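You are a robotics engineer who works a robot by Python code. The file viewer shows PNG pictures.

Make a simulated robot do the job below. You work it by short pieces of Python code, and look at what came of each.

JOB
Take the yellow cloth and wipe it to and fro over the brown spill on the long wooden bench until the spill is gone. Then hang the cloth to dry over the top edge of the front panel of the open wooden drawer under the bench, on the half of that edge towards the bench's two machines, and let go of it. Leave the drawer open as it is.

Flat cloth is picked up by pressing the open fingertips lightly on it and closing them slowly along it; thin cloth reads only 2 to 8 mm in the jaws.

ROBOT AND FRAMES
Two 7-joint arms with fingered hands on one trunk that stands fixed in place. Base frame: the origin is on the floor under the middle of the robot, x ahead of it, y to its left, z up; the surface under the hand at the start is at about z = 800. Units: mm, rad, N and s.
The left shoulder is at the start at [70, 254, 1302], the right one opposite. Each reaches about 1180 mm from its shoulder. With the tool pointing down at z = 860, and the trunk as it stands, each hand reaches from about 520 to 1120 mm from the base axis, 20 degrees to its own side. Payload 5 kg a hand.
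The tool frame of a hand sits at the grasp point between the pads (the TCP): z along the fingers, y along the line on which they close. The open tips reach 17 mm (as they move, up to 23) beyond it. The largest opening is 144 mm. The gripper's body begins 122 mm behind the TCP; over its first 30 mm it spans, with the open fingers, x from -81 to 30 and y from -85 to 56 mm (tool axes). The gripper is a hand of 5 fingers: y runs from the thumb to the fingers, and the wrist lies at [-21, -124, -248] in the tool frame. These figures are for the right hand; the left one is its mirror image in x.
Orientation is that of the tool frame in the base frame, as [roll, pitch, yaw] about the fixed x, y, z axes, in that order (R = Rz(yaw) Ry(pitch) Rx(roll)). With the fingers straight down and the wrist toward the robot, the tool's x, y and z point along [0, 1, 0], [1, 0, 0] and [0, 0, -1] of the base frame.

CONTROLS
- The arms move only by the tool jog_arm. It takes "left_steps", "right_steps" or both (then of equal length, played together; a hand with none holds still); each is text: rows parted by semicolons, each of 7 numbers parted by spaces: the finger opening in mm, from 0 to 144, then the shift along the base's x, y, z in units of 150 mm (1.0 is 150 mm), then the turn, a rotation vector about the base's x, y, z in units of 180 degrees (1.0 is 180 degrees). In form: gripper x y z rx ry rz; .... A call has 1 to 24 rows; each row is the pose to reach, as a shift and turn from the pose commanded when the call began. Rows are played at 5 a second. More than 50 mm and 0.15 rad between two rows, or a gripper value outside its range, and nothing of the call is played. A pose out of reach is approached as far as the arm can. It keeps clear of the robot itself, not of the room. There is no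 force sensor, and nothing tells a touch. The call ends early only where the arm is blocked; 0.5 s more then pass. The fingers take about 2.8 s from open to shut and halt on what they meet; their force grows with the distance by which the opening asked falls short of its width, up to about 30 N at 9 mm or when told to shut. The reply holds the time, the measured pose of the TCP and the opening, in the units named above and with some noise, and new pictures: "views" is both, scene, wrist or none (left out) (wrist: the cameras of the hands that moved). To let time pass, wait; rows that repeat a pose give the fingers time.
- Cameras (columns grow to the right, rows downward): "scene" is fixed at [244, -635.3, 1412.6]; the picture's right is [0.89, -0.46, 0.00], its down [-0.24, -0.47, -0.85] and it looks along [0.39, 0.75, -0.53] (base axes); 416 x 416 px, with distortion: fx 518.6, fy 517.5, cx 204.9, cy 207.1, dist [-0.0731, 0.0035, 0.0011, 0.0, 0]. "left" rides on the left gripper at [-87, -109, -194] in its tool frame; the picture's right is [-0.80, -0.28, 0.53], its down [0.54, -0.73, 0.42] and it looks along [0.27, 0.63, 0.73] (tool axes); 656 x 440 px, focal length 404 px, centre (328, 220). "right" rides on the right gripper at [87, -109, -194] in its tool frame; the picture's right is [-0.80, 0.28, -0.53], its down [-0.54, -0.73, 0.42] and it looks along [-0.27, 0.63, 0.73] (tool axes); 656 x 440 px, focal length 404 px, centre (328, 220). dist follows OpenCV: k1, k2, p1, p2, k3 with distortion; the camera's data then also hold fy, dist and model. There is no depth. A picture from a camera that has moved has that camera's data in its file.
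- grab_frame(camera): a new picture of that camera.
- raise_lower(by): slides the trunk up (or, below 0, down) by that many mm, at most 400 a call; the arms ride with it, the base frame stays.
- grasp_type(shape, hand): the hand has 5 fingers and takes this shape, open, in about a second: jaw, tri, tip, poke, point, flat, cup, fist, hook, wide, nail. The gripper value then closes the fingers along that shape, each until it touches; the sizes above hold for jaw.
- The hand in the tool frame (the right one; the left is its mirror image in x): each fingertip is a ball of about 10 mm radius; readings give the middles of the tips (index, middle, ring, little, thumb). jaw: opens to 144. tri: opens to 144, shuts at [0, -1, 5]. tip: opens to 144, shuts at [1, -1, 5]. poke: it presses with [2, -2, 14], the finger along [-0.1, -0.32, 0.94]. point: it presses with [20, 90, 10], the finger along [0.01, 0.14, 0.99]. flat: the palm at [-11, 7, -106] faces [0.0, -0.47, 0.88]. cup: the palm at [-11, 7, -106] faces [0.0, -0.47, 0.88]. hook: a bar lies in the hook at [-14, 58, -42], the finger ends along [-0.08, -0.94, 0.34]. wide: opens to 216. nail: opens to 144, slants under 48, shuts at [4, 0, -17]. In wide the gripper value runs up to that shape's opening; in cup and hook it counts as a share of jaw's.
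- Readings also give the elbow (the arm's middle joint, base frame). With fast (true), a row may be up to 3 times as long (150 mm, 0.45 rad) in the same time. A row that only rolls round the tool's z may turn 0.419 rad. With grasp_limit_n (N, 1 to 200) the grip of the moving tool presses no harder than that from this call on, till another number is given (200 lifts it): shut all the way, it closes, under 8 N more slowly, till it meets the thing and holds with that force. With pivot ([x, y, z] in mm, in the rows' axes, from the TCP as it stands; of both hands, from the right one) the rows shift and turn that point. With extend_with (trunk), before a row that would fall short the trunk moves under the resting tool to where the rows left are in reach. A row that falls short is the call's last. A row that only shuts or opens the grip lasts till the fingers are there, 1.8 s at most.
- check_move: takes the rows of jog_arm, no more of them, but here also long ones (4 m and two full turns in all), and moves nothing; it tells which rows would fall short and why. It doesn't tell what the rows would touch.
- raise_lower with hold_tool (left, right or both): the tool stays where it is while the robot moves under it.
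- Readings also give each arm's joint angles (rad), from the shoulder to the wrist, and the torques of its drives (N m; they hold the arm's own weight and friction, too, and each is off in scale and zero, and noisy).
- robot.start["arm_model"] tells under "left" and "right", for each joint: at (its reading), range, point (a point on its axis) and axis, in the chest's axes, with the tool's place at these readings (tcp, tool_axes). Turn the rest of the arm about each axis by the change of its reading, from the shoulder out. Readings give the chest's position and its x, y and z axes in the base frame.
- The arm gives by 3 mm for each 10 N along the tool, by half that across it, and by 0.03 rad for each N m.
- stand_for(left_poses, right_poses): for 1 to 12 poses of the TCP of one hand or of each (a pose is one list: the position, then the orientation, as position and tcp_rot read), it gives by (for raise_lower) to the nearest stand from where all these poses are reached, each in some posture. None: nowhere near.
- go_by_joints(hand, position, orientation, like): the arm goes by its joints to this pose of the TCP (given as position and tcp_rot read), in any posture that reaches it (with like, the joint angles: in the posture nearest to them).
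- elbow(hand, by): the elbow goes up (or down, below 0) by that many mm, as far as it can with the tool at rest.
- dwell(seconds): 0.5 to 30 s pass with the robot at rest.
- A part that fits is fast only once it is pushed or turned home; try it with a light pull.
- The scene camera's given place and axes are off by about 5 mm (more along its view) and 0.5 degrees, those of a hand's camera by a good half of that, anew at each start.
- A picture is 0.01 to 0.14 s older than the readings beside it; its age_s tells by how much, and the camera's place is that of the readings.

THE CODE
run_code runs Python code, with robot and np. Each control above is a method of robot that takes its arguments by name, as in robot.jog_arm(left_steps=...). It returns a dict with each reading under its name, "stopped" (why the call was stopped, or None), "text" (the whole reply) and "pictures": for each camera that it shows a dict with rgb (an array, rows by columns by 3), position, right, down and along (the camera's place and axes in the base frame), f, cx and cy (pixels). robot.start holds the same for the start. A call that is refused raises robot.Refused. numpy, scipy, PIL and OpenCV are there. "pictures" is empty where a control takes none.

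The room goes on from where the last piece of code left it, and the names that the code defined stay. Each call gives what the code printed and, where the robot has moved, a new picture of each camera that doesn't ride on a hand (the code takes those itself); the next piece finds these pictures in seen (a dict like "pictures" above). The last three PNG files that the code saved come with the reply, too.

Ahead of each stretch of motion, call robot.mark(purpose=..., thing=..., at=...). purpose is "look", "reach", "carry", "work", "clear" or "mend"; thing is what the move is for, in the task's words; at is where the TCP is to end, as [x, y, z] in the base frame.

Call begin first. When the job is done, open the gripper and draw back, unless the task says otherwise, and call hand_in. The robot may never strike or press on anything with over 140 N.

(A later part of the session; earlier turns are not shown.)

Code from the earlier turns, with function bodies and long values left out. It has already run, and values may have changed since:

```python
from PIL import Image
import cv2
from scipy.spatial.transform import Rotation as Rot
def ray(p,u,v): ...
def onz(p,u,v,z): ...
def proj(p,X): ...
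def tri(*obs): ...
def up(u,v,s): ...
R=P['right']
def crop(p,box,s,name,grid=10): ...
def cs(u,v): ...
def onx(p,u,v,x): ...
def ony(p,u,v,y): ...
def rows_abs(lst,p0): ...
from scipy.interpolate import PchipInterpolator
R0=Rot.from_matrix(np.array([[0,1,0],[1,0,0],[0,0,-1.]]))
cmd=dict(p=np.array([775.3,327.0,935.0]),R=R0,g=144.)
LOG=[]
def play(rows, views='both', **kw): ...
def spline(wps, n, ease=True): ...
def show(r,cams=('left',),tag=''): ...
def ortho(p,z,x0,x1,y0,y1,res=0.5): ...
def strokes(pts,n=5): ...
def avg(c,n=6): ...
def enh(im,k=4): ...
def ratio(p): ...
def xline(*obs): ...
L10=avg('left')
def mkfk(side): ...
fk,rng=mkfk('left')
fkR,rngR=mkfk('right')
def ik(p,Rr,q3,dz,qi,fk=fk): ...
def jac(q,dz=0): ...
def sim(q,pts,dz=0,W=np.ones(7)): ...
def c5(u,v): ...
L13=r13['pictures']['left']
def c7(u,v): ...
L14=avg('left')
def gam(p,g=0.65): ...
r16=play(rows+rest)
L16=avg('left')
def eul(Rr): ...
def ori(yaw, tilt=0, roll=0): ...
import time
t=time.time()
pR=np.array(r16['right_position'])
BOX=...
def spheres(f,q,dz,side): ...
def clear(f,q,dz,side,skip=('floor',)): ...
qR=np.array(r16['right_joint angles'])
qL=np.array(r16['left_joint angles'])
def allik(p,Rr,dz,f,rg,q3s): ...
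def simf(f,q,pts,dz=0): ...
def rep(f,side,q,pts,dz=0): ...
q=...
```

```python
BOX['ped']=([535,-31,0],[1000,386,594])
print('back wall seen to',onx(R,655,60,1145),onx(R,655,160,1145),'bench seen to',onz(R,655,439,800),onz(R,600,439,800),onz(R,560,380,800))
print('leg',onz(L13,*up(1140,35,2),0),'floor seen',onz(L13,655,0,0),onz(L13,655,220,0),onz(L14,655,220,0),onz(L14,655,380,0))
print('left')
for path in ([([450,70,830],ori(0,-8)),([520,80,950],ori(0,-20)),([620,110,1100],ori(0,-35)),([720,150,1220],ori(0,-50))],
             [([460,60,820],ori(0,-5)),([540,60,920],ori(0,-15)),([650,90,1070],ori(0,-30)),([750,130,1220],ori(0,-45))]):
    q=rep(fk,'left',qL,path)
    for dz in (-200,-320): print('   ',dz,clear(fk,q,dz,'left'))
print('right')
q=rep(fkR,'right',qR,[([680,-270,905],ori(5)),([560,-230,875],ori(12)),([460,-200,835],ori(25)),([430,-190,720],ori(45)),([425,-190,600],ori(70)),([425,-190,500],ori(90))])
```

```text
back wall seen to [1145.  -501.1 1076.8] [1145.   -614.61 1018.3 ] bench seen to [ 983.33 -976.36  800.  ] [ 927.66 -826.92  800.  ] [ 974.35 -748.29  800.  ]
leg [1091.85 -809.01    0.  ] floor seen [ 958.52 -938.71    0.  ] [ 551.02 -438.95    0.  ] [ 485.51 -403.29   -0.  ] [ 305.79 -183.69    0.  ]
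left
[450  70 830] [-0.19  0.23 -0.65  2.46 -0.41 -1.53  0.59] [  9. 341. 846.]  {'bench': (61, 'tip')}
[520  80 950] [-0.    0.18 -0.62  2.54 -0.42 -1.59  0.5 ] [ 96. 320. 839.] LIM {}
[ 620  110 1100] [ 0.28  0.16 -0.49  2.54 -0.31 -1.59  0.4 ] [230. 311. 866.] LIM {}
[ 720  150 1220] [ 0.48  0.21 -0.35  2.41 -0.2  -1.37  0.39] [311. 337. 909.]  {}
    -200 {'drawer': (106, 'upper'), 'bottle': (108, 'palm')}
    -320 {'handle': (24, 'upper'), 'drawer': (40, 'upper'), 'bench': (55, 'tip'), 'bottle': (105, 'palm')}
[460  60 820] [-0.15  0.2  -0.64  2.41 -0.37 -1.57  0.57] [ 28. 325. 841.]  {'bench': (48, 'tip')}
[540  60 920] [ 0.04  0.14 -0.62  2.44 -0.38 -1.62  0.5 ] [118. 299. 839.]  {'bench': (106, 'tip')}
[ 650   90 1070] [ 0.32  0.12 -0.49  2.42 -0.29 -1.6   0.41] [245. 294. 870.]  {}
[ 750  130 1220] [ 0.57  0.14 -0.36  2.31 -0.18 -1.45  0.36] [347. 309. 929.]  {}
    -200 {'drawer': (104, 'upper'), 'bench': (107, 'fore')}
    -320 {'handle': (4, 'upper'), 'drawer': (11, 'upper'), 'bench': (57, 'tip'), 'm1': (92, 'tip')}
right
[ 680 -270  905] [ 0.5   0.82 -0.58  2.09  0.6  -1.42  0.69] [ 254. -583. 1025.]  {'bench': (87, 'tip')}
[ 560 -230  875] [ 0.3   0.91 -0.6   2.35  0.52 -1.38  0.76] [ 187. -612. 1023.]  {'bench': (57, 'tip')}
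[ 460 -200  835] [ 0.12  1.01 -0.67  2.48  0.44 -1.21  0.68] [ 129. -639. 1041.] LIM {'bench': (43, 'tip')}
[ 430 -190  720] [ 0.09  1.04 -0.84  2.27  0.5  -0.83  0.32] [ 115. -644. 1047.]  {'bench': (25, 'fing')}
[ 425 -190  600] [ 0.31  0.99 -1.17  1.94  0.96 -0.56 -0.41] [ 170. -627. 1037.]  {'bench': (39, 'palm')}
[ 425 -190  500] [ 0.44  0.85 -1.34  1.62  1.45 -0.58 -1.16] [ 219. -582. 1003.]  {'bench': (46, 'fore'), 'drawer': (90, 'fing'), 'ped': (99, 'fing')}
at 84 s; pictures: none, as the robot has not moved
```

```python
LP=[([455,62,820],ori(0,-5)),([540,60,915],ori(0,-15)),([645,90,1065],ori(0,-32)),([715,150,1235],ori(0,-58))]
RP=[([690,-285,910],ori(8)),([570,-255,885],ori(20)),([465,-235,835],ori(38)),([425,-220,720],ori(58)),([420,-210,600],ori(80)),([420,-200,490],ori(95))]
print('left');q=rep(fk,'left',qL,LP)
for dz in (-200,-300): print('   ',dz,clear(fk,q,dz,'left'))
print('right');q=rep(fkR,'right',qR,RP)
q=rep(fkR,'right',q,[([405,-90,130],ori(102)),([395,0,90],ori(106)),([392,36,55],ori(107)),([392,36,18],ori(107))],-300)
C={'left':dict(g=cmd['g'],p=cmd['p'].copy(),R=cmd['R']),'right':dict(g=144.,p=np.array([805.1,-314.5,934.1]),R=R0)}
def path(hand,wps,n,ease=True):
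    c=C[hand]
    W=np.array([np.r_[c['g'],c['p'],(c['R']*R0.inv()).as_rotvec()]]+[np.r_[g,p,(Rr*R0.inv()).as_rotvec()] for g,p,Rr in wps],float)
    d=np.r_[0,np.cumsum(np.maximum(np.maximum(np.linalg.norm(np.diff(W[:,1:4],axis=0),axis=1),330*np.linalg.norm(np.diff(W[:,4:],axis=0),axis=1)),1e-3))]
    f=PchipInterpolator(d/d[-1],W);t=np.arange(1,n+1)/n
    if ease: t=0.5*t+0.5*(3*t*t-2*t**3)
    return [(float(np.clip(w[0],0,144)),w[1:4],Rot.from_rotvec(w[4:])*R0) for w in f(t)]
def txt(hand,rows):
    c=C[hand]
    return '; '.join(f"{g:.1f} "+' '.join(f'{x:.5f}' for x in (np.array(p)-c['p'])/150)+' '+' '.join(f'{x:.6f}' for x in (Rr*c['R'].inv()).as_rotvec()/np.pi) for g,p,Rr in rows)
def status(r,hands):
    print('stopped',r['stopped'],'t',r['time'],'chest',r['chest position'])
    for h in hands: print(h,r[h+'_position'],r[h+'_tcp_rot'],'g',r[h+'_grip_width'],'elbow',r[h+'_elbow'],'q',r[h+'_joint angles'],'tq',r[h+'_joint torques'],'tips',r[h+'_fingertips'])
def go(left=None,right=None,check=False,views='both',**kw):
    a={h+'_steps':txt(h,rows) for h,rows in (('left',left),('right',right)) if rows}
    if check: print(robot.check_move(**a)['text']); return
    r=robot.jog_arm(views=views,**a,**kw);hands=[]
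    for h,rows in (('left',left),('right',right)):
        if rows:
            hands.append(h)
            if r['stopped']: C[h].update(p=np.array(r[h+'_position']),R=Rot.from_euler('xyz',r[h+'_tcp_rot']))
            else: C[h].update(g=rows[-1][0],p=np.array(rows[-1][1],float),R=rows[-1][2])
    LOG.append(r);status(r,hands);return r
rowsL=path('left',[(110,p,Rr) for p,Rr in LP],22);rowsR=path('right',[(g,p,Rr) for g,(p,Rr) in zip((125,105,85,70,60,56),RP)],22)
for rows,h in ((rowsL,'left'),(rowsR,'right')): print(np.linalg.norm(np.diff([C[h]['p']]+[r[1] for r in rows],axis=0),axis=1).max())
go(rowsL,rowsR,check=True)
```

```text
left
[455  62 820] [-0.16  0.2  -0.65  2.42 -0.38 -1.57  0.57] [ 23. 328. 842.]  {'bench': (53, 'tip')}
[540  60 915] [ 0.03  0.15 -0.62  2.43 -0.38 -1.61  0.5 ] [114. 301. 838.]  {'bench': (101, 'tip')}
[ 645   90 1065] [ 0.28  0.14 -0.51  2.43 -0.32 -1.55  0.43] [229. 303. 864.]  {}
[ 715  150 1235] [ 0.42  0.24 -0.37  2.43 -0.3  -1.21  0.46] [286. 355. 899.]  {}
    -200 {'bottle': (109, 'palm')}
    -300 {'handle': (55, 'upper'), 'drawer': (66, 'upper'), 'bench': (87, 'tip'), 'bottle': (105, 'palm')}
right
[ 690 -285  910] [ 0.51  0.85 -0.56  2.06  0.66 -1.37  0.61] [ 253. -592. 1035.]  {'bench': (92, 'tip')}
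[ 570 -255  885] [ 0.3   1.   -0.55  2.31  0.69 -1.25  0.58] [ 178. -636. 1054.]  {'bench': (67, 'tip')}
[ 465 -235  835] [ 0.1   1.15 -0.6   2.41  0.7  -0.98  0.39] [ 118. -673. 1099.]  {'bench': (37, 'tip')}
[ 425 -220  720] [ 0.09  1.12 -0.81  2.23  0.83 -0.73 -0.09] [ 115. -663. 1079.]  {'bench': (31, 'fing')}
[ 420 -210  600] [ 0.25  0.99 -1.04  1.9   1.21 -0.67 -0.81] [ 156. -627. 1032.]  {'bench': (46, 'palm')}
[ 420 -200  490] [ 0.3   0.81 -1.13  1.57  1.44 -0.73 -1.33] [ 187. -569.  976.]  {'bench': (40, 'fore'), 'drawer': (95, 'fing'), 'ped': (107, 'fing')}
[405 -90 130] [ 0.33  0.57 -1.22  1.4   1.33 -0.75 -1.35] [ 215. -480.  619.]  {'ped': (55, 'palm'), 'base': (57, 'palm'), 'h2': (95, 'fing')}
[395   0  90] [ 0.35  0.38 -1.27  1.22  1.29 -0.74 -1.39] [ 234. -395.  587.]  {'base': (24, 'cam'), 'h2': (26, 'palm'), 'ped': (50, 'palm'), 'drawer': (98, 'fore')}
[392  36  55] [ 0.35  0.26 -1.27  1.04  1.32 -0.72 -1.48] [ 238. -342.  574.]  {'base': (12, 'cam'), 'h2': (17, 'palm'), 'ped': (36, 'fore'), 'drawer': (94, 'fore')}
[392  36  18] [ 0.34  0.18 -1.24  0.86  1.41 -0.7  -1.65] [ 237. -305.  568.]  {'base': (12, 'cam'), 'ped': (36, 'fore'), 'h2': (42, 'palm'), 'drawer': (109, 'fore')}
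35.264167964792506
44.23168114944
every row is in reach
left fingertips at the last pose, as now bent (base frame): [[753.0, 141.0, 1284.0], [753.0, 166.0, 1284.0], [748.0, 189.0, 1287.0], [733.0, 210.0, 1299.0], [686.0, 150.0, 1178.0]]
right fingertips at the last pose, as now bent (base frame): [[401.0, -120.0, 487.0], [426.0, -117.0, 486.0], [449.0, -114.0, 492.0], [471.0, -115.0, 518.0], [425.0, -283.0, 489.0]]
at 84 s; pictures: scene
```

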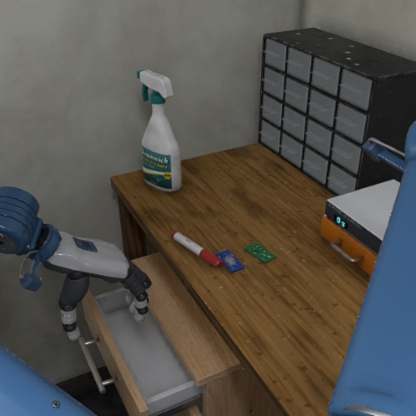

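```python
LP=[([440,64,830],ori(0,-6)),([530,60,925],ori(0,-16)),([645,90,1065],ori(0,-32)),([715,150,1235],ori(0,-58))]
RP=[([690,-285,912],ori(8)),([565,-258,890],ori(20)),([455,-240,838],ori(38)),([410,-228,720],ori(58)),([408,-215,600],ori(80)),([415,-200,490],ori(95))]
rowsL=path('left',[(110,p,Rr) for p,Rr in LP],22);rowsR=path('right',[(g,p,Rr) for g,(p,Rr) in zip((115,90,70,60,56,56),RP)],22)
def worst(f,side,q,rows,dz=0):
    qs=simf(f,q,[(p,Rr) for g,p,Rr in rows],dz);w={}
    for x in qs:
        for k,v in clear(f,x,dz,side).items():
            if k not in w or v[0]<w[k][0]: w[k]=v
    qs=np.array(qs);print(side,w,'qmin',qs.min(0),'qmax',qs.max(0),'elbow end',f(qs[-1],dz)[2][3].round());return w
w1=worst(fk,'left',qL,rowsL);w2=worst(fkR,'right',qR,rowsR)
if min(v[0] for v in list(w1.values())+list(w2.values()))>25:
    robot.mark(purpose='mend',thing='yellow cloth fallen on the floor',at=[392,36,18])
    r20=go(rowsL,rowsR);show(r20,('right',))
```

```text
left {'bench': (67, 'tip')} qmin [-0.3   0.12 -0.66  2.37 -0.42 -1.62  0.42] qmax [ 0.42  0.27 -0.37  2.48 -0.29 -1.21  0.65] elbow end [285. 350. 898.]
right {'m2': (43, 'tip'), 'bench': (40, 'fing'), 'drawer': (95, 'fing')} qmin [ 0.02  0.74 -1.14  1.58  0.63 -1.4  -1.32] qmax [ 0.67  1.2  -0.54  2.44  1.43 -0.65  0.61] elbow end [ 184. -571.  977.]
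stopped None t 89.2 chest [4.8, -0.7, 1303.3]
left [715.5, 151.2, 1236.3] [2.134, -0.002, 1.564] g 112.1 elbow [299.4, 400.6, 920.9] q [0.468, 0.344, -0.428, 2.447, -0.283, -1.258, 0.562] tq [29.85, 6.77, 9.94, 10.32, -2.05, 2.58, 0.26] tips [[-8.2, 64.7, 5.3], [16.3, 65.5, 6.4], [38.6, 66.4, -0.4], [60.4, 68.3, -19.9], [0.0, -66.9, 5.4]]
right [411.8, -200.0, 490.0] [-3.14, 0.0, -3.055] g 56.4 elbow [179.2, -572.2, 976.7] q [0.278, 0.817, -1.121, 1.606, 1.412, -0.728, -1.306] tq [28.33, 8.73, 12.48, 6.47, 0.9, 0.85, -0.24] tips [[9.4, 37.6, 5.1], [-14.3, 37.4, 6.0], [-38.7, 38.9, -0.1], [-60.5, 42.1, -16.5], [0.2, -40.5, 4.2]]
at 89 s; pictures: scene, right.png
```

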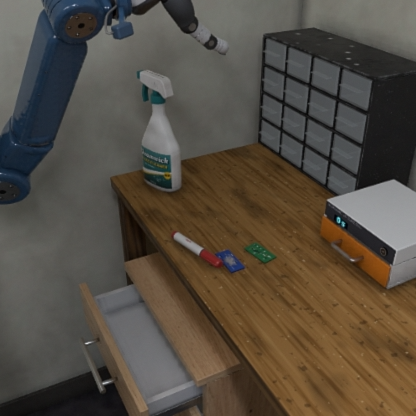

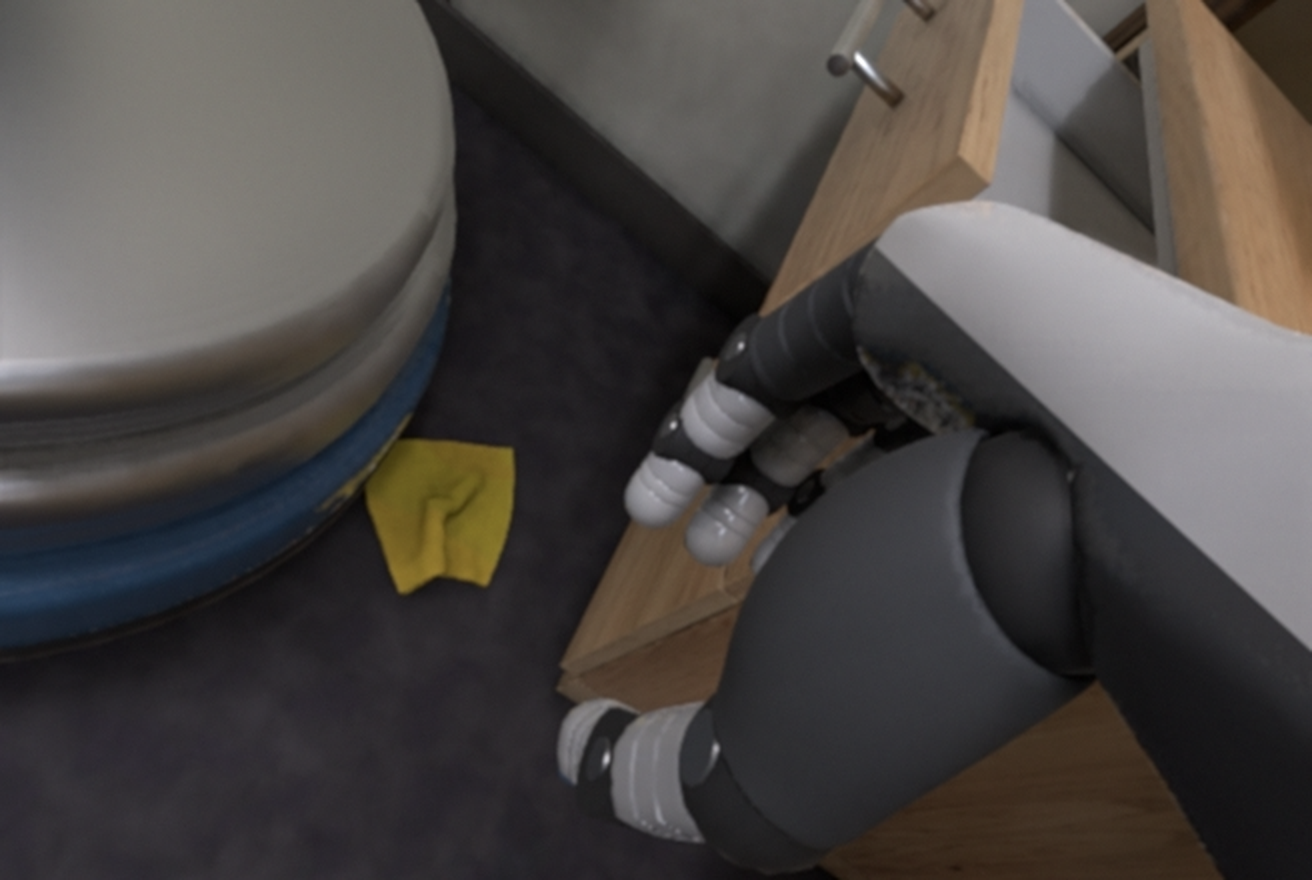

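```python
qL=np.array(r20['left_joint angles']);qR=np.array(r20['right_joint angles'])
ok=True
for dz in (-100,-200,-300,-320):
    a,b=clear(fk,qL,dz,'left'),clear(fkR,qR,dz,'right');print(dz,a,b)
    ok&=all(v[0]>25 for v in list(a.values())+list(b.values()))
R20=r20['pictures']['right']
for n,a,b in [('A',(1091,732),(487,587)),('B',(991,840),(514,447)),('C',(1186,768),(402,595))]: print(n,tri((L16,*up(*a,2)),(R20,*up(*b,2))))
if ok:
    r21=robot.raise_lower(by=-300);status(r21,['left','right'])
    for h in C: C[h]['p']=C[h]['p']+[0,0,-300]
    R21=avg('right',4);R21['rgb']=R21['rgb'].round().astype(np.uint8)
    show({'pictures':{'right':gam(R21)}},('right',))
    Image.fromarray(np.hstack([ortho(gam(R20),4,270,490,-70,170,0.35),ortho(gam(R21),4,270,490,-70,170,0.35)])).save('a.png')
```

```text
-100 {'wall': (74, 'upper')} {'bench': (72, 'fore'), 'drawer': (97, 'fing')}
-200 {'wall': (74, 'upper'), 'bottle': (108, 'palm')} {'base': (107, 'tip')}
-300 {'drawer': (60, 'upper'), 'wall': (74, 'upper'), 'handle': (89, 'upper'), 'bench': (92, 'tip'), 'bottle': (103, 'palm')} {'base': (93, 'fing')}
-320 {'drawer': (54, 'upper'), 'bench': (72, 'tip'), 'wall': (74, 'upper'), 'handle': (81, 'upper'), 'bottle': (103, 'palm')} {'base': (93, 'fing')}
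A (array([450.42,  10.53,  22.04]), [0.1, 0.1])
B (array([400.79, 141.06,  34.28]), [2.1, 2.1])
C (array([392.18, -40.76,  26.07]), [0.1, 0.1])
stopped None t 93.5 chest [3.5, -1.1, 1003.8]
left [714.0, 150.5, 936.0] [2.134, -0.001, 1.565] g 112.1 elbow [299.7, 398.7, 618.3] q [0.464, 0.346, -0.431, 2.443, -0.288, -1.253, 0.567] tq [29.89, 7.78, 9.96, 10.15, -1.87, 2.49, 0.18] tips [[-8.2, 64.7, 5.3], [16.3, 65.5, 6.4], [38.6, 66.4, -0.4], [60.4, 68.3, -19.9], [0.0, -66.9, 5.4]]
right [413.9, -198.1, 191.6] [-3.141, -0.001, -3.053] g 56.4 elbow [180.8, -574.2, 679.3] q [0.286, 0.815, -1.131, 1.597, 1.421, -0.726, -1.311] tq [27.7, 10.51, 13.01, 5.43, 0.99, 0.64, -0.23] tips [[9.4, 37.6, 5.1], [-14.3, 37.4, 6.0], [-38.7, 38.9, -0.1], [-60.5, 42.1, -16.5], [0.2, -40.5, 4.2]]
at 94 s; pictures: scene, right.png, a.png
```

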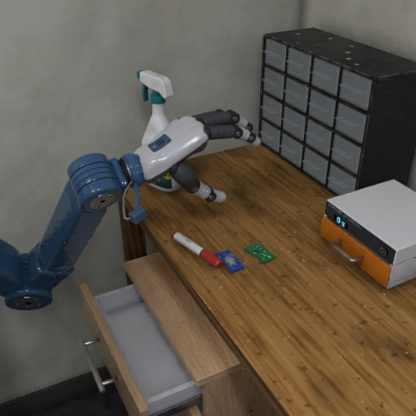

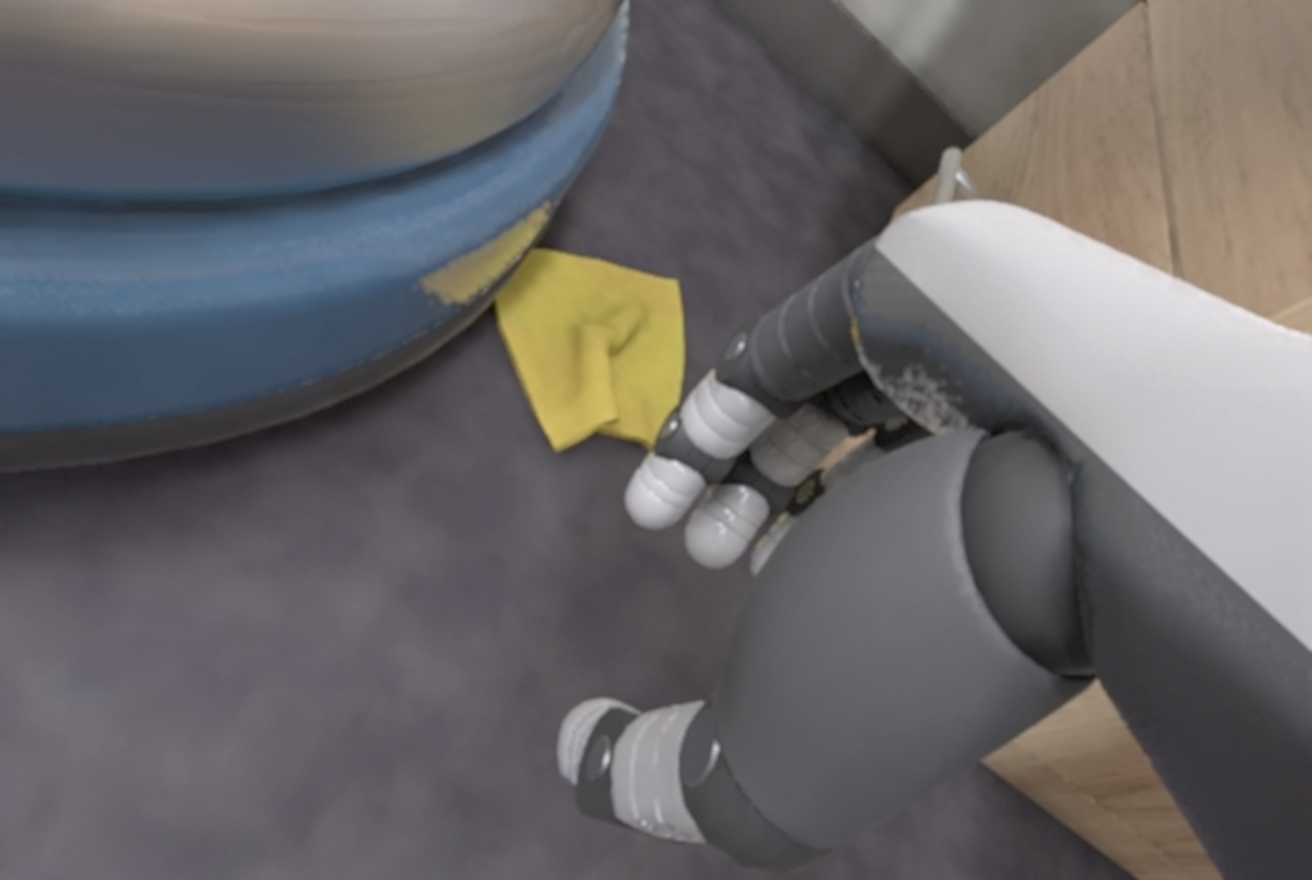

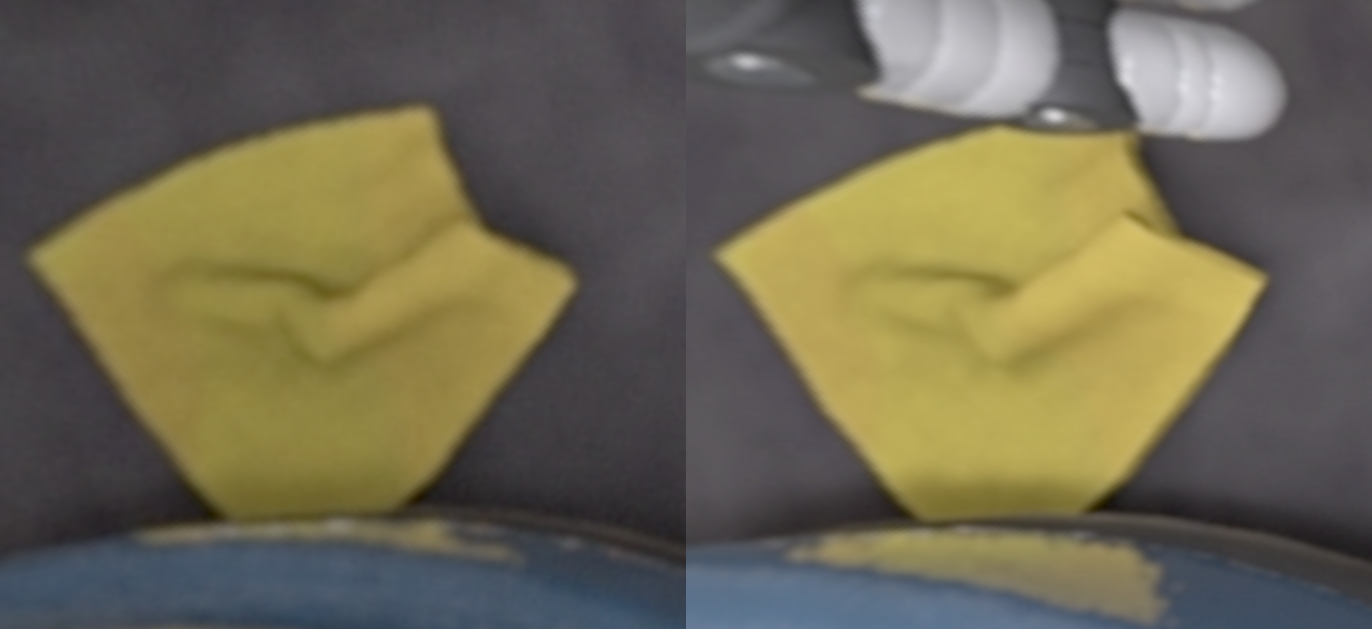

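```python
for n,a,b in [('B',(514,447),(679,279)),('C',(402,595),(558,450)),('pleat',(444,574),(617,417))]: print(n,tri((R20,*up(*a,2)),(R21,*up(*b,2))))
qR=np.array(r21['right_joint angles'])
BOX['h2']=([480,86,195],[535,275,430])
rows=path('right',[(56,[408,-90,135],ori(103)),(56,[399,10,85],ori(107)),(56,[396,52,58],ori(108))],10)
worst(fkR,'right',qR,rows+[(56,[396,55,16],ori(108))],-300)
go(right=rows+[(56,[396,55,35],ori(108)),(56,[396,55,14],ori(108))],check=True)
```

```text
B (array([402.03, 162.12,   3.73]), [0.3, 0.3])
C (array([394.11, -31.36,   3.58]), [0.1, 0.1])
pleat (array([410.13,  -5.9 ,  29.76]), [1.1, 1.1])
right {'base': (14, 'cam'), 'ped': (22, 'fore'), 'h2': (12, 'palm'), 'drawer': (81, 'fore')} qmin [ 0.3   0.13 -1.27  0.8   1.3  -0.77 -1.68] qmax [ 0.36  0.77 -1.14  1.56  1.41 -0.71 -1.33] elbow end [ 243. -282.  568.]
every row is in reach
right fingertips at the last pose, as now bent (base frame): [[373.0, 89.0, 10.0], [396.0, 97.0, 10.0], [418.0, 105.0, 16.0], [438.0, 115.0, 33.0], [405.0, 18.0, 12.0]]
at 94 s; pictures: scene
```

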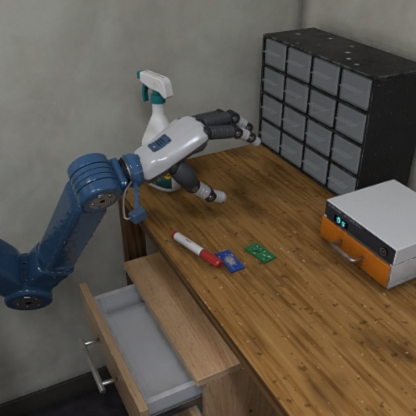

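```python
robot.mark(purpose='mend',thing='yellow cloth fallen on the floor',at=[393,45,16])
rows=path('right',[(56,[408,-100,125],ori(102)),(56,[399,-10,72],ori(106)),(56,[394,43,54],ori(107))],10)
worst(fkR,'right',qR,rows+[(56,[393,45,16],ori(107))],-300)
r22=go(right=rows)
R22=r22['pictures']['right']
show({'pictures':{'right':gam(R22)}},('right',))
```

```text
right {'base': (11, 'cam'), 'ped': (31, 'fore'), 'h2': (20, 'palm'), 'drawer': (90, 'fore')} qmin [ 0.3   0.16 -1.27  0.83  1.32 -0.75 -1.66] qmax [ 0.35  0.77 -1.14  1.56  1.42 -0.7  -1.33] elbow end [ 238. -294.  567.]
stopped None t 96.5 chest [3.5, -0.6, 1001.5]
right [392.2, 43.9, 57.2] [3.14, -0.001, -2.848] g 56.4 elbow [234.9, -342.7, 573.6] q [0.346, 0.257, -1.264, 1.058, 1.299, -0.719, -1.459] tq [29.54, -7.81, 9.31, 9.0, 1.12, 0.54, -0.13] tips [[9.4, 37.6, 5.1], [-14.3, 37.4, 6.0], [-38.7, 38.9, -0.1], [-60.5, 42.1, -16.5], [0.2, -40.5, 4.2]]
at 97 s; pictures: scene, right.png
```

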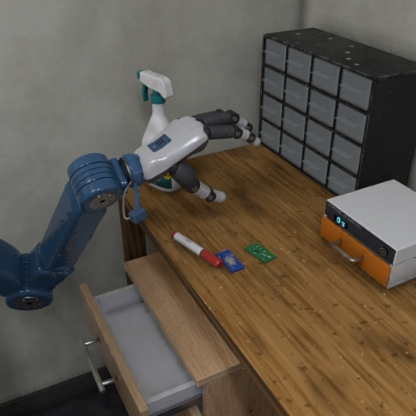

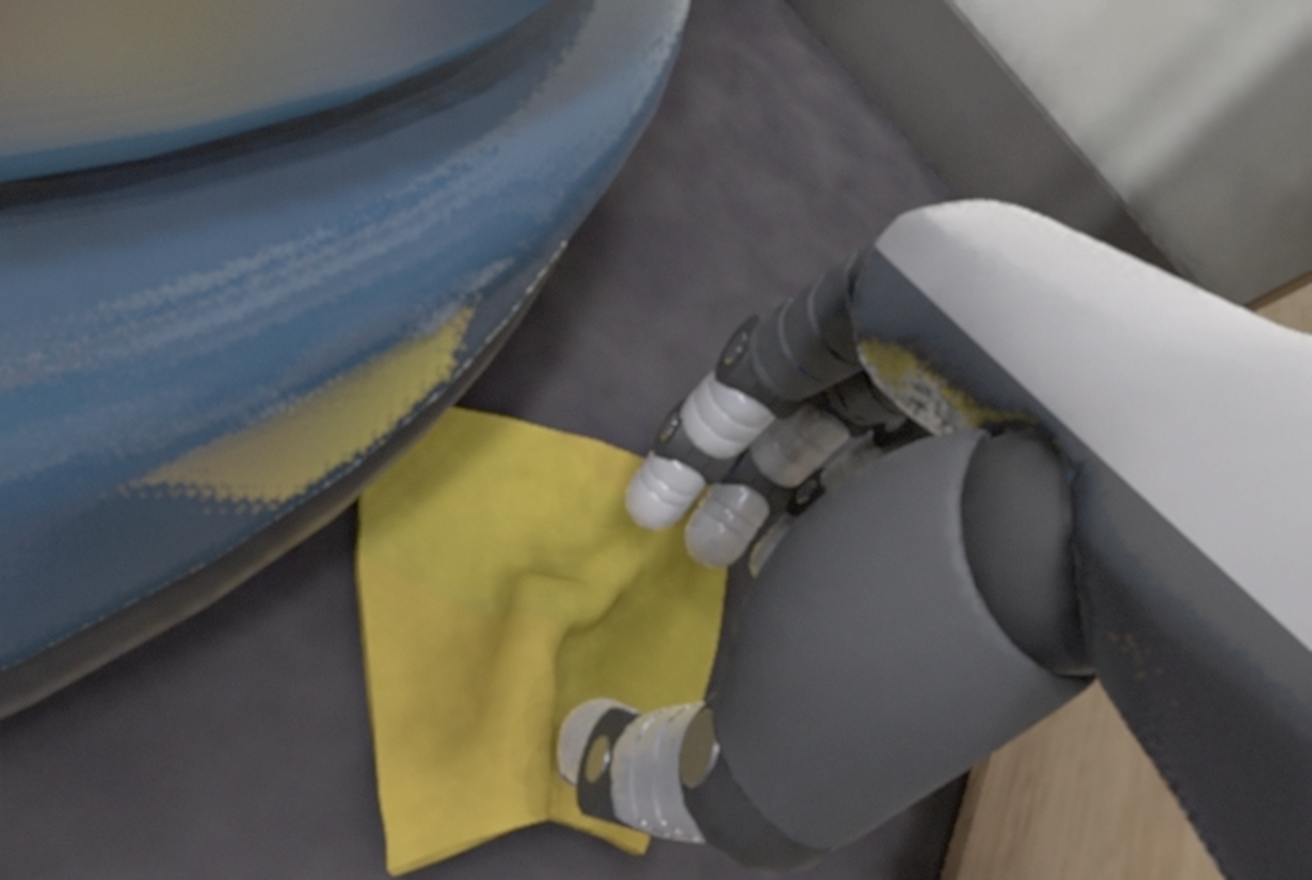

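```python
for n,a,b in [('C',(558,450),(391,875)),('pleat',(617,417),(549,820)),('kink',(580,325),(520,577)),('k2',(610,352),(560,635))]: print(n,tri((R21,*up(*a,2)),(R22,*up(*b,2))))
print('A',onz(R22,*up(645,853,2),4))
im=cv2.resize(gam(R22)['rgb'],None,fx=2,fy=2,interpolation=cv2.INTER_CUBIC)
Rt=ori(107);X=np.array([392,44,20])+Rt.apply(r22['right_fingertips']);print(X)
for x in X[[0,1,2,4]]:
    for z,col in ((4,(255,0,0)),(20,(0,0,255))):
        u=(proj(R22,[x[0],x[1],z])[0]+.5)*2;cv2.circle(im,(int(u[0]),int(u[1])),8,col,2)
Image.fromarray(im[350:,300:900]).resize((1200,1060)).save('a.png')
```

```text
C (array([392.49, -37.49,  11.75]), [0.3, 0.3])
pleat (array([410.21,  -7.4 ,  32.84]), [1.8, 1.8])
kink (array([362.05,  45.84,  18.31]), [0.6, 0.6])
k2 (array([385.14,  40.25,  21.48]), [0.9, 0.9])
A [453.87  17.59   4.  ]
[[372.02  77.21  14.9 ]
 [394.74  83.95  14.  ]
 [417.64  92.52  20.1 ]
 [437.55 101.95  36.5 ]
 [403.65   5.21  15.8 ]]
at 97 s; pictures: a.png
```

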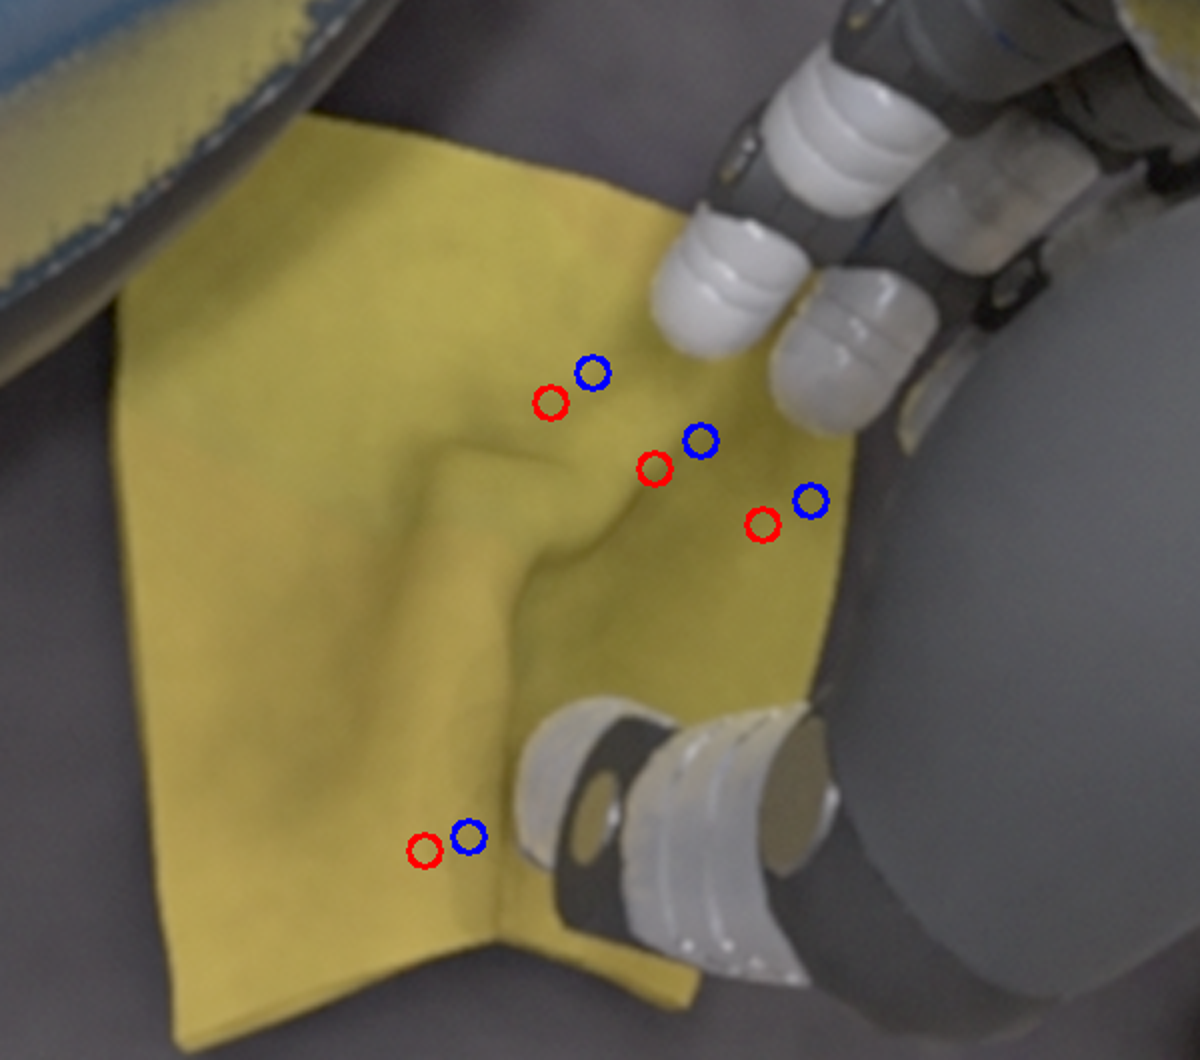

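```python
r23=go(right=path('right',[(56,[393,46,30],ori(107,-0.5)),(56,[393,47,13],ori(107,-0.5))],6))
show({'pictures':{'right':gam(r23['pictures']['right'])}},('right',))
```

```text
stopped None t 98.2 chest [3.9, 0.8, 1002.9]
right [390.7, 48.9, 19.5] [-3.136, 0.0, -2.85] g 57.7 elbow [234.7, -300.6, 569.7] q [0.337, 0.169, -1.237, 0.876, 1.36, -0.695, -1.6] tq [24.29, -6.46, 5.22, 3.2, 0.34, 1.05, -0.58] tips [[9.4, 37.6, 5.1], [-15.4, 38.6, 4.7], [-38.7, 38.9, -0.1], [-60.5, 42.1, -16.5], [1.0, -40.2, 3.8]]
at 98 s; pictures: scene, right.png
```

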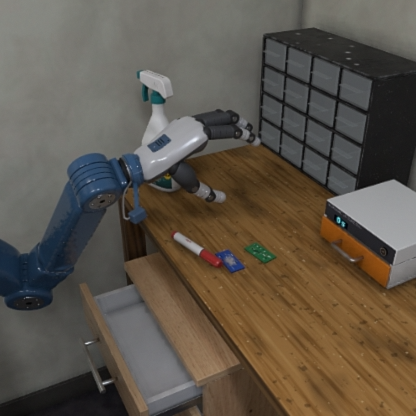

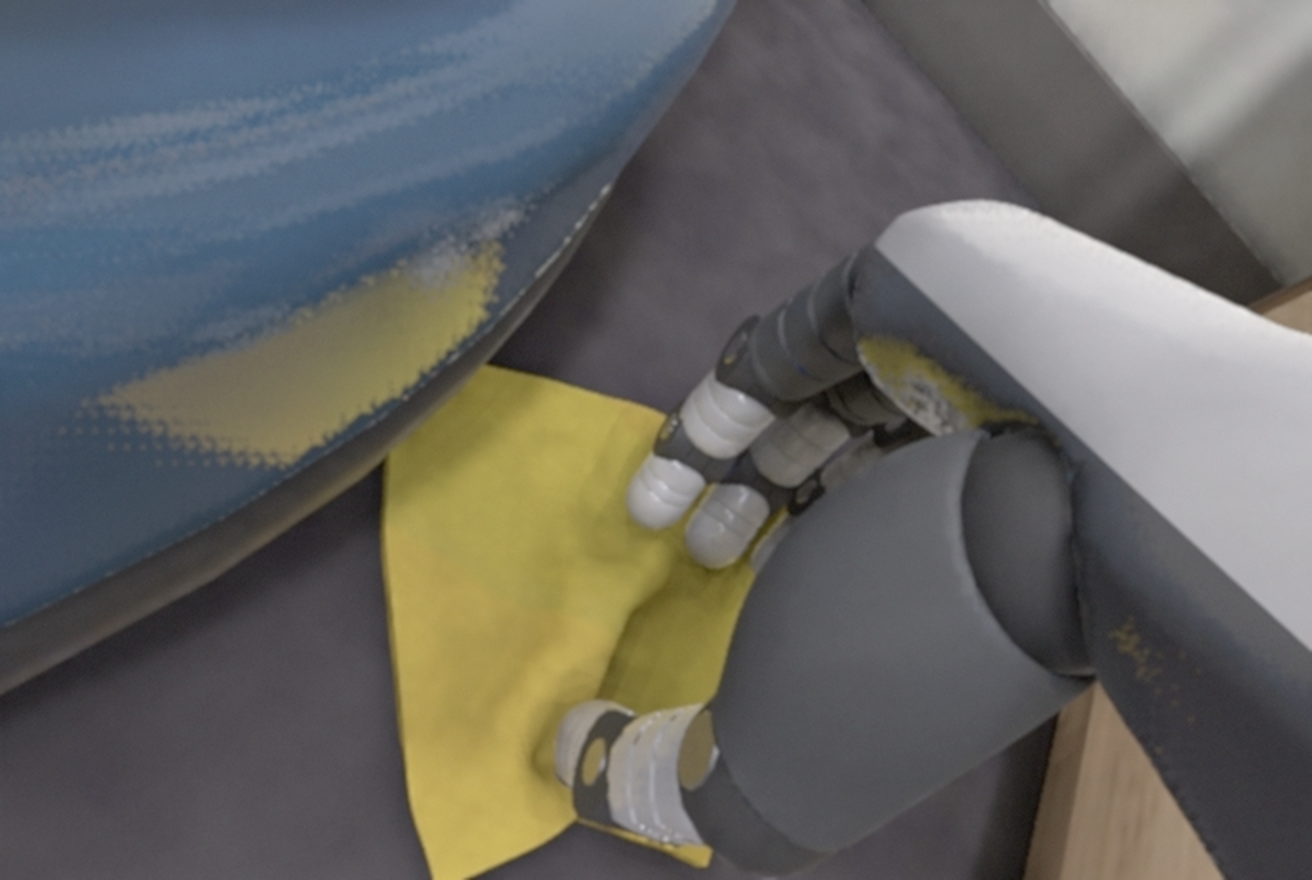

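```python
p=C['right']['p'].copy();Rr=C['right']['R']
r24=go(right=[(g,p,Rr) for g in (50,44,38,32,26,20,14,8,3,0)])
show({'pictures':{'right':gam(r24['pictures']['right'])}},('right',))
```

```text
stopped None t 101.7 chest [4.0, -0.7, 1001.9]
right [389.3, 47.9, 16.8] [3.126, 0.0, -2.848] g 15.8 elbow [232.4, -296.5, 562.8] q [0.332, 0.164, -1.218, 0.857, 1.398, -0.7, -1.656] tq [28.28, -5.12, 5.47, 4.69, 0.39, 0.25, -0.18] tips [[7.8, 16.9, 4.2], [-14.7, 13.8, 3.3], [-39.3, 14.1, 0.4], [-61.3, 17.0, -16.4], [2.7, -4.6, -0.6]]
at 102 s; pictures: scene, right.png
```

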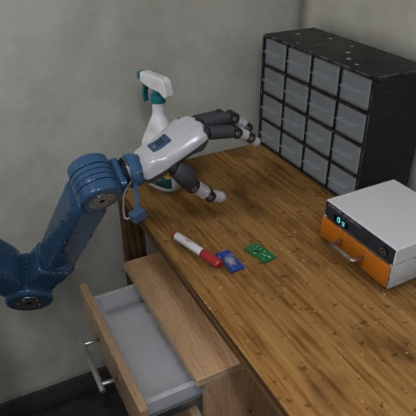

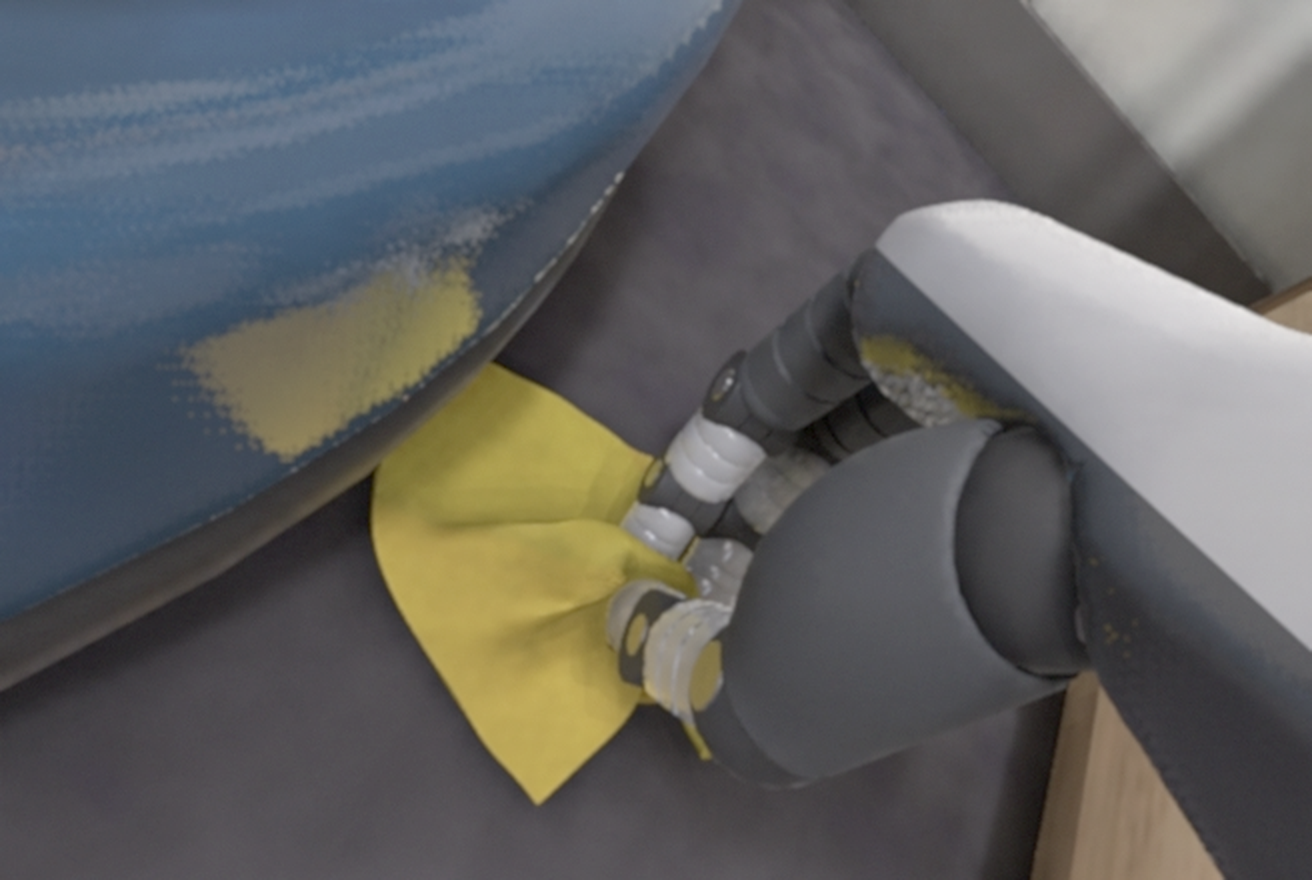

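```python
robot.mark(purpose='mend',thing='carry the yellow cloth back to the drawer front',at=[415,-200,190])
r25=go(right=path('right',[(0,[395,42,48],ori(107)),(0,[401,-10,72],ori(106)),(0,[410,-100,128],ori(102)),(0,[415,-200,195],ori(95))],13))
show({'pictures':{'right':gam(r25['pictures']['right'])}},('right',))
```

```text
stopped None t 104.9 chest [4.0, -0.9, 1001.8]
right [410.7, -199.3, 196.4] [3.137, 0.003, -3.052] g 11.5 elbow [176.4, -575.4, 681.2] q [0.281, 0.826, -1.124, 1.618, 1.417, -0.728, -1.306] tq [28.58, 9.89, 12.63, 6.89, 0.92, 0.66, -0.19] tips [[9.0, 16.8, 5.4], [-14.8, 14.2, 4.3], [-39.7, 12.2, -0.4], [-60.5, 13.6, -16.6], [1.6, -4.5, 0.1]]
at 105 s; pictures: scene, right.png
```

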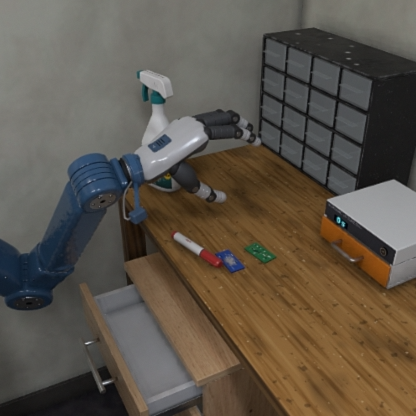

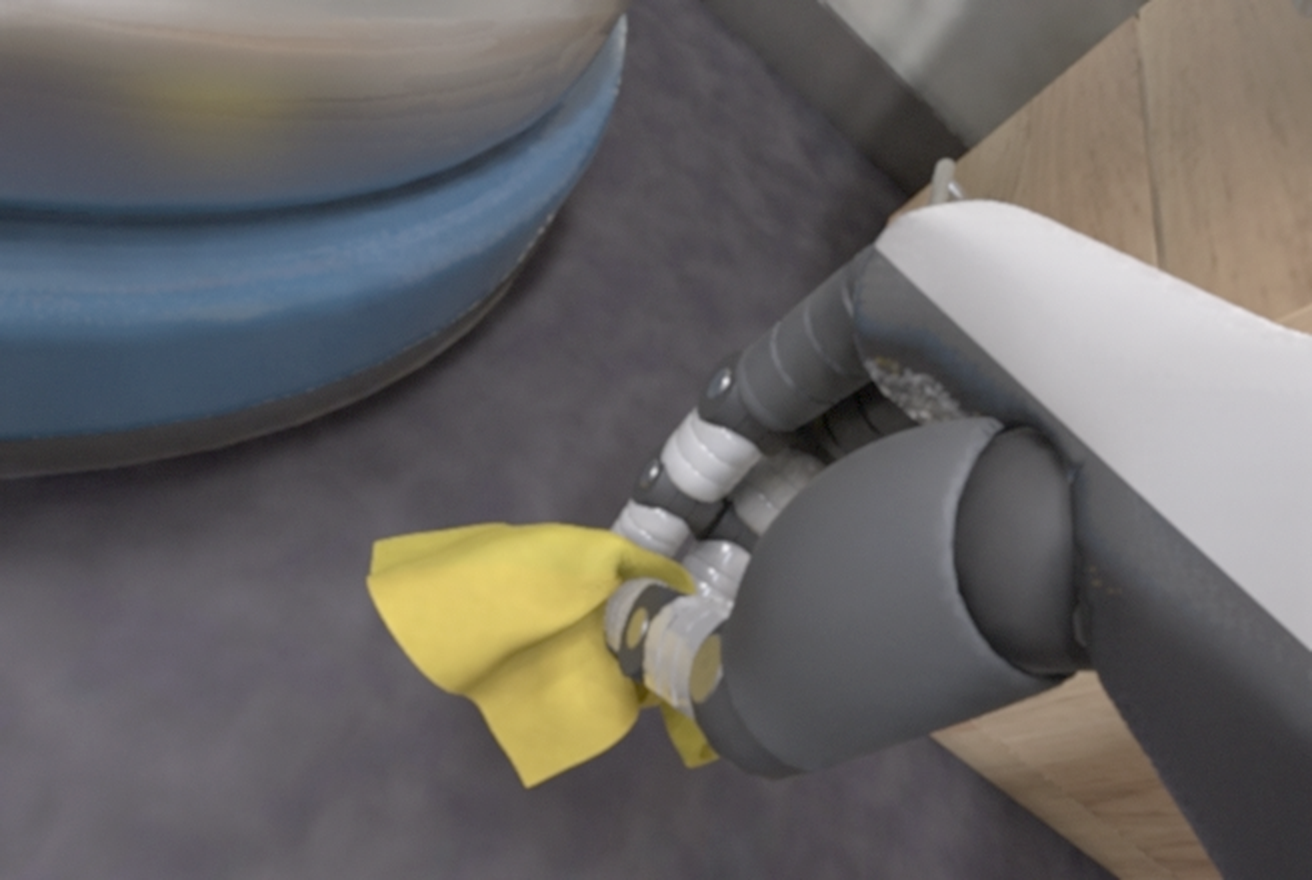

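```python
for yaw in (0,10,20,30,40):
    print('hang right',yaw,[robot.stand_for(right_poses=[p+eul(ori(yaw))])['text'] for p in ([398,70,592],[398,50,592],[465,70,650],[465,70,720])])
qR=np.array(r25['right_joint angles']);qL=np.array(r21['left_joint angles'])
for dz in (0,100,200,300):
    print('dz',dz,clear(fkR,qR,dz,'right'))
    q=rep(fkR,'right',qR,[([425,-150,max(680,510+dz)],ori(65)),([450,-40,730],ori(35)),([465,65,720],ori(10)),([465,70,650],ori(10)),([398,70,592],ori(10))],dz)
```

```text
hang right 0 ['by: 0.0', 'by: 0.0', 'by: 0.0', 'by: 0.0']
hang right 10 ['by: 0.0', 'by: 0.0', 'by: 0.0', 'by: 0.0']
hang right 20 ['by: 0.0', 'by: 0.0', 'by: 0.0', 'by: 0.0']
hang right 30 ['by: 0.0', 'by: 0.0', 'by: 0.0', 'by: 0.0']
hang right 40 ['by: 0.0', 'by: 0.0', 'by: 0.0', 'by: 0.0']
dz 0 {'bench': (51, 'fore'), 'drawer': (94, 'fing')}
[ 425 -150  680] [ 0.15  0.93 -0.89  2.14  0.8  -0.81 -0.21] [ 137. -613. 1009.]  {'bench': (34, 'fing')}
[450 -40 730] [ 0.05  0.54 -0.8   2.25  0.19 -1.24  0.38] [ 113. -474.  891.]  {'bench': (7, 'fing')}
[465  65 720] [ 0.    0.17 -0.87  2.09 -0.31 -1.46  0.69] [  93. -304.  837.]  {'bench': (8, 'fing')}
[465  70 650] [-0.02  0.18 -0.88  1.95 -0.33 -1.31  0.75] [  81. -310.  837.]  {'bench': (10, 'fing'), 'ped': (51, 'tip'), 'drawer': (62, 'tip'), 'handle': (91, 'tip')}
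[398  70 592] [-0.14  0.21 -0.93  1.9  -0.45 -1.2   0.85] [  27. -325.  841.]  {'drawer': (4, 'tip'), 'handle': (32, 'tip'), 'ped': (73, 'fing'), 'bench': (88, 'palm')}
dz 100 {'bench': (60, 'fore')}
[ 425 -150  680] [ 0.1   0.83 -0.93  1.92  0.79 -0.68 -0.35] [ 125. -581. 1072.]  {'bench': (34, 'fing')}
[450 -40 730] [-0.09  0.45 -0.72  2.05  0.13 -1.03  0.24] [  57. -438.  972.]  {'bench': (7, 'fing')}
[465  65 720] [-0.17  0.06 -0.71  1.89 -0.4  -1.17  0.57] [  17. -258.  937.]  {'bench': (8, 'fing')}
[465  70 650] [-0.16  0.05 -0.71  1.72 -0.43 -1.02  0.64] [  20. -255.  937.]  {'bench': (10, 'fing'), 'ped': (51, 'tip'), 'drawer': (62, 'tip'), 'handle': (91, 'tip')}
[398  70 592] [-0.27  0.06 -0.73  1.65 -0.56 -0.89  0.75] [ -28. -260.  944.]  {'drawer': (4, 'tip'), 'handle': (32, 'tip'), 'ped': (73, 'fing'), 'bench': (88, 'palm')}
dz 200 {'bench': (62, 'palm')}
[ 425 -150  710] [ 0.09  0.76 -0.95  1.74  0.84 -0.58 -0.48] [ 123. -554. 1147.]  {'bench': (34, 'fing')}
[450 -40 730] [-0.16  0.35 -0.64  1.81  0.12 -0.82  0.1 ] [  26. -393. 1057.]  {'bench': (7, 'fing')}
[465  65 720] [-0.26 -0.09 -0.53  1.65 -0.47 -0.87  0.45] [ -21. -195. 1046.]  {'bench': (8, 'fing')}
[465  70 650] [-0.22 -0.11 -0.5   1.44 -0.53 -0.72  0.54] [  -2. -185. 1044.]  {'bench': (10, 'fing'), 'ped': (51, 'tip'), 'drawer': (62, 'tip'), 'handle': (91, 'tip')}
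[398  70 592] [-0.3  -0.13 -0.47  1.34 -0.7  -0.56  0.66] [ -38. -177. 1053.]  {'drawer': (4, 'tip'), 'handle': (32, 'tip'), 'ped': (73, 'fing'), 'bench': (88, 'palm')}
dz 300 {'bench': (78, 'tip')}
[ 425 -150  810] [ 0.09  0.76 -0.95  1.74  0.84 -0.58 -0.48] [ 123. -554. 1247.]  {'bench': (51, 'tip')}
[450 -40 730] [-0.15  0.26 -0.62  1.52  0.13 -0.61  0.  ] [  31. -355. 1146.]  {'bench': (7, 'fing')}
[465  65 720] [-0.25 -0.24 -0.32  1.36 -0.55 -0.57  0.36] [ -12. -133. 1157.]  {'bench': (8, 'fing')}
[465  70 650] [-0.17 -0.28 -0.22  1.08 -0.71 -0.39  0.48] [  29. -115. 1157.]  {'bench': (10, 'fing'), 'ped': (51, 'tip'), 'drawer': (62, 'tip'), 'handle': (91, 'tip')}
[398  70 592] [-0.2  -0.39  0.02  0.91 -1.14 -0.15  0.69] [  20.  -77. 1171.] LIM {'drawer': (4, 'tip'), 'handle': (32, 'tip'), 'ped': (73, 'fing'), 'bench': (88, 'palm')}
at 106 s; pictures: scene
```

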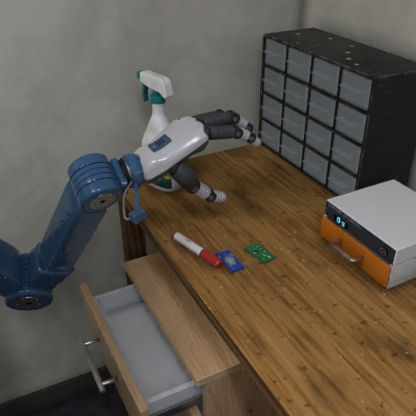

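```python
r26=robot.raise_lower(by=300);status(r26,['left','right'])
for h in C: C[h]['p']=C[h]['p']+[0,0,300]
qR=np.array(r26['right_joint angles'])
rows=path('right',[(0,[412,-195,600],ori(78)),(0,[418,-140,700],ori(52)),(0,[438,-30,735],ori(25)),(0,[450,60,725],ori(5))],16)
w=worst(fkR,'right',qR,rows)
go(right=rows,check=True)
```

```text
stopped None t 110.4 chest [5.5, -1.1, 1299.7]
left [715.8, 150.3, 1235.6] [2.135, -0.001, 1.564] g 112.1 elbow [300.6, 398.0, 920.0] q [0.473, 0.344, -0.429, 2.447, -0.283, -1.264, 0.562] tq [30.03, 6.99, 10.01, 10.55, -1.91, 2.44, 0.14] tips [[-8.2, 64.7, 5.3], [16.3, 65.5, 6.4], [38.6, 66.4, -0.4], [60.4, 68.3, -19.9], [0.0, -66.9, 5.4]]
right [413.2, -199.4, 495.1] [3.138, 0.001, -3.052] g 11.5 elbow [180.8, -577.3, 980.5] q [0.291, 0.833, -1.138, 1.627, 1.415, -0.724, -1.295] tq [27.12, 12.87, 12.48, 7.79, 0.91, 0.85, -0.23] tips [[9.0, 16.8, 5.4], [-14.8, 14.2, 4.3], [-39.7, 12.2, -0.4], [-60.5, 13.6, -16.6], [1.6, -4.5, 0.1]]
right {'bench': (24, 'fing'), 'drawer': (98, 'fing')} qmin [-0.04  0.15 -1.13  1.67 -0.39 -1.51 -1.2 ] qmax [ 0.29  0.99 -0.76  2.3   1.38 -0.66  0.74] elbow end [  74. -295.  836.]
every row is in reach
right fingertips at the last pose, as now bent (base frame): [[463.0, 72.0, 722.0], [462.0, 47.0, 723.0], [462.0, 23.0, 727.0], [466.0, 2.0, 744.0], [442.0, 63.0, 727.0]]
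at 111 s; pictures: scene
```

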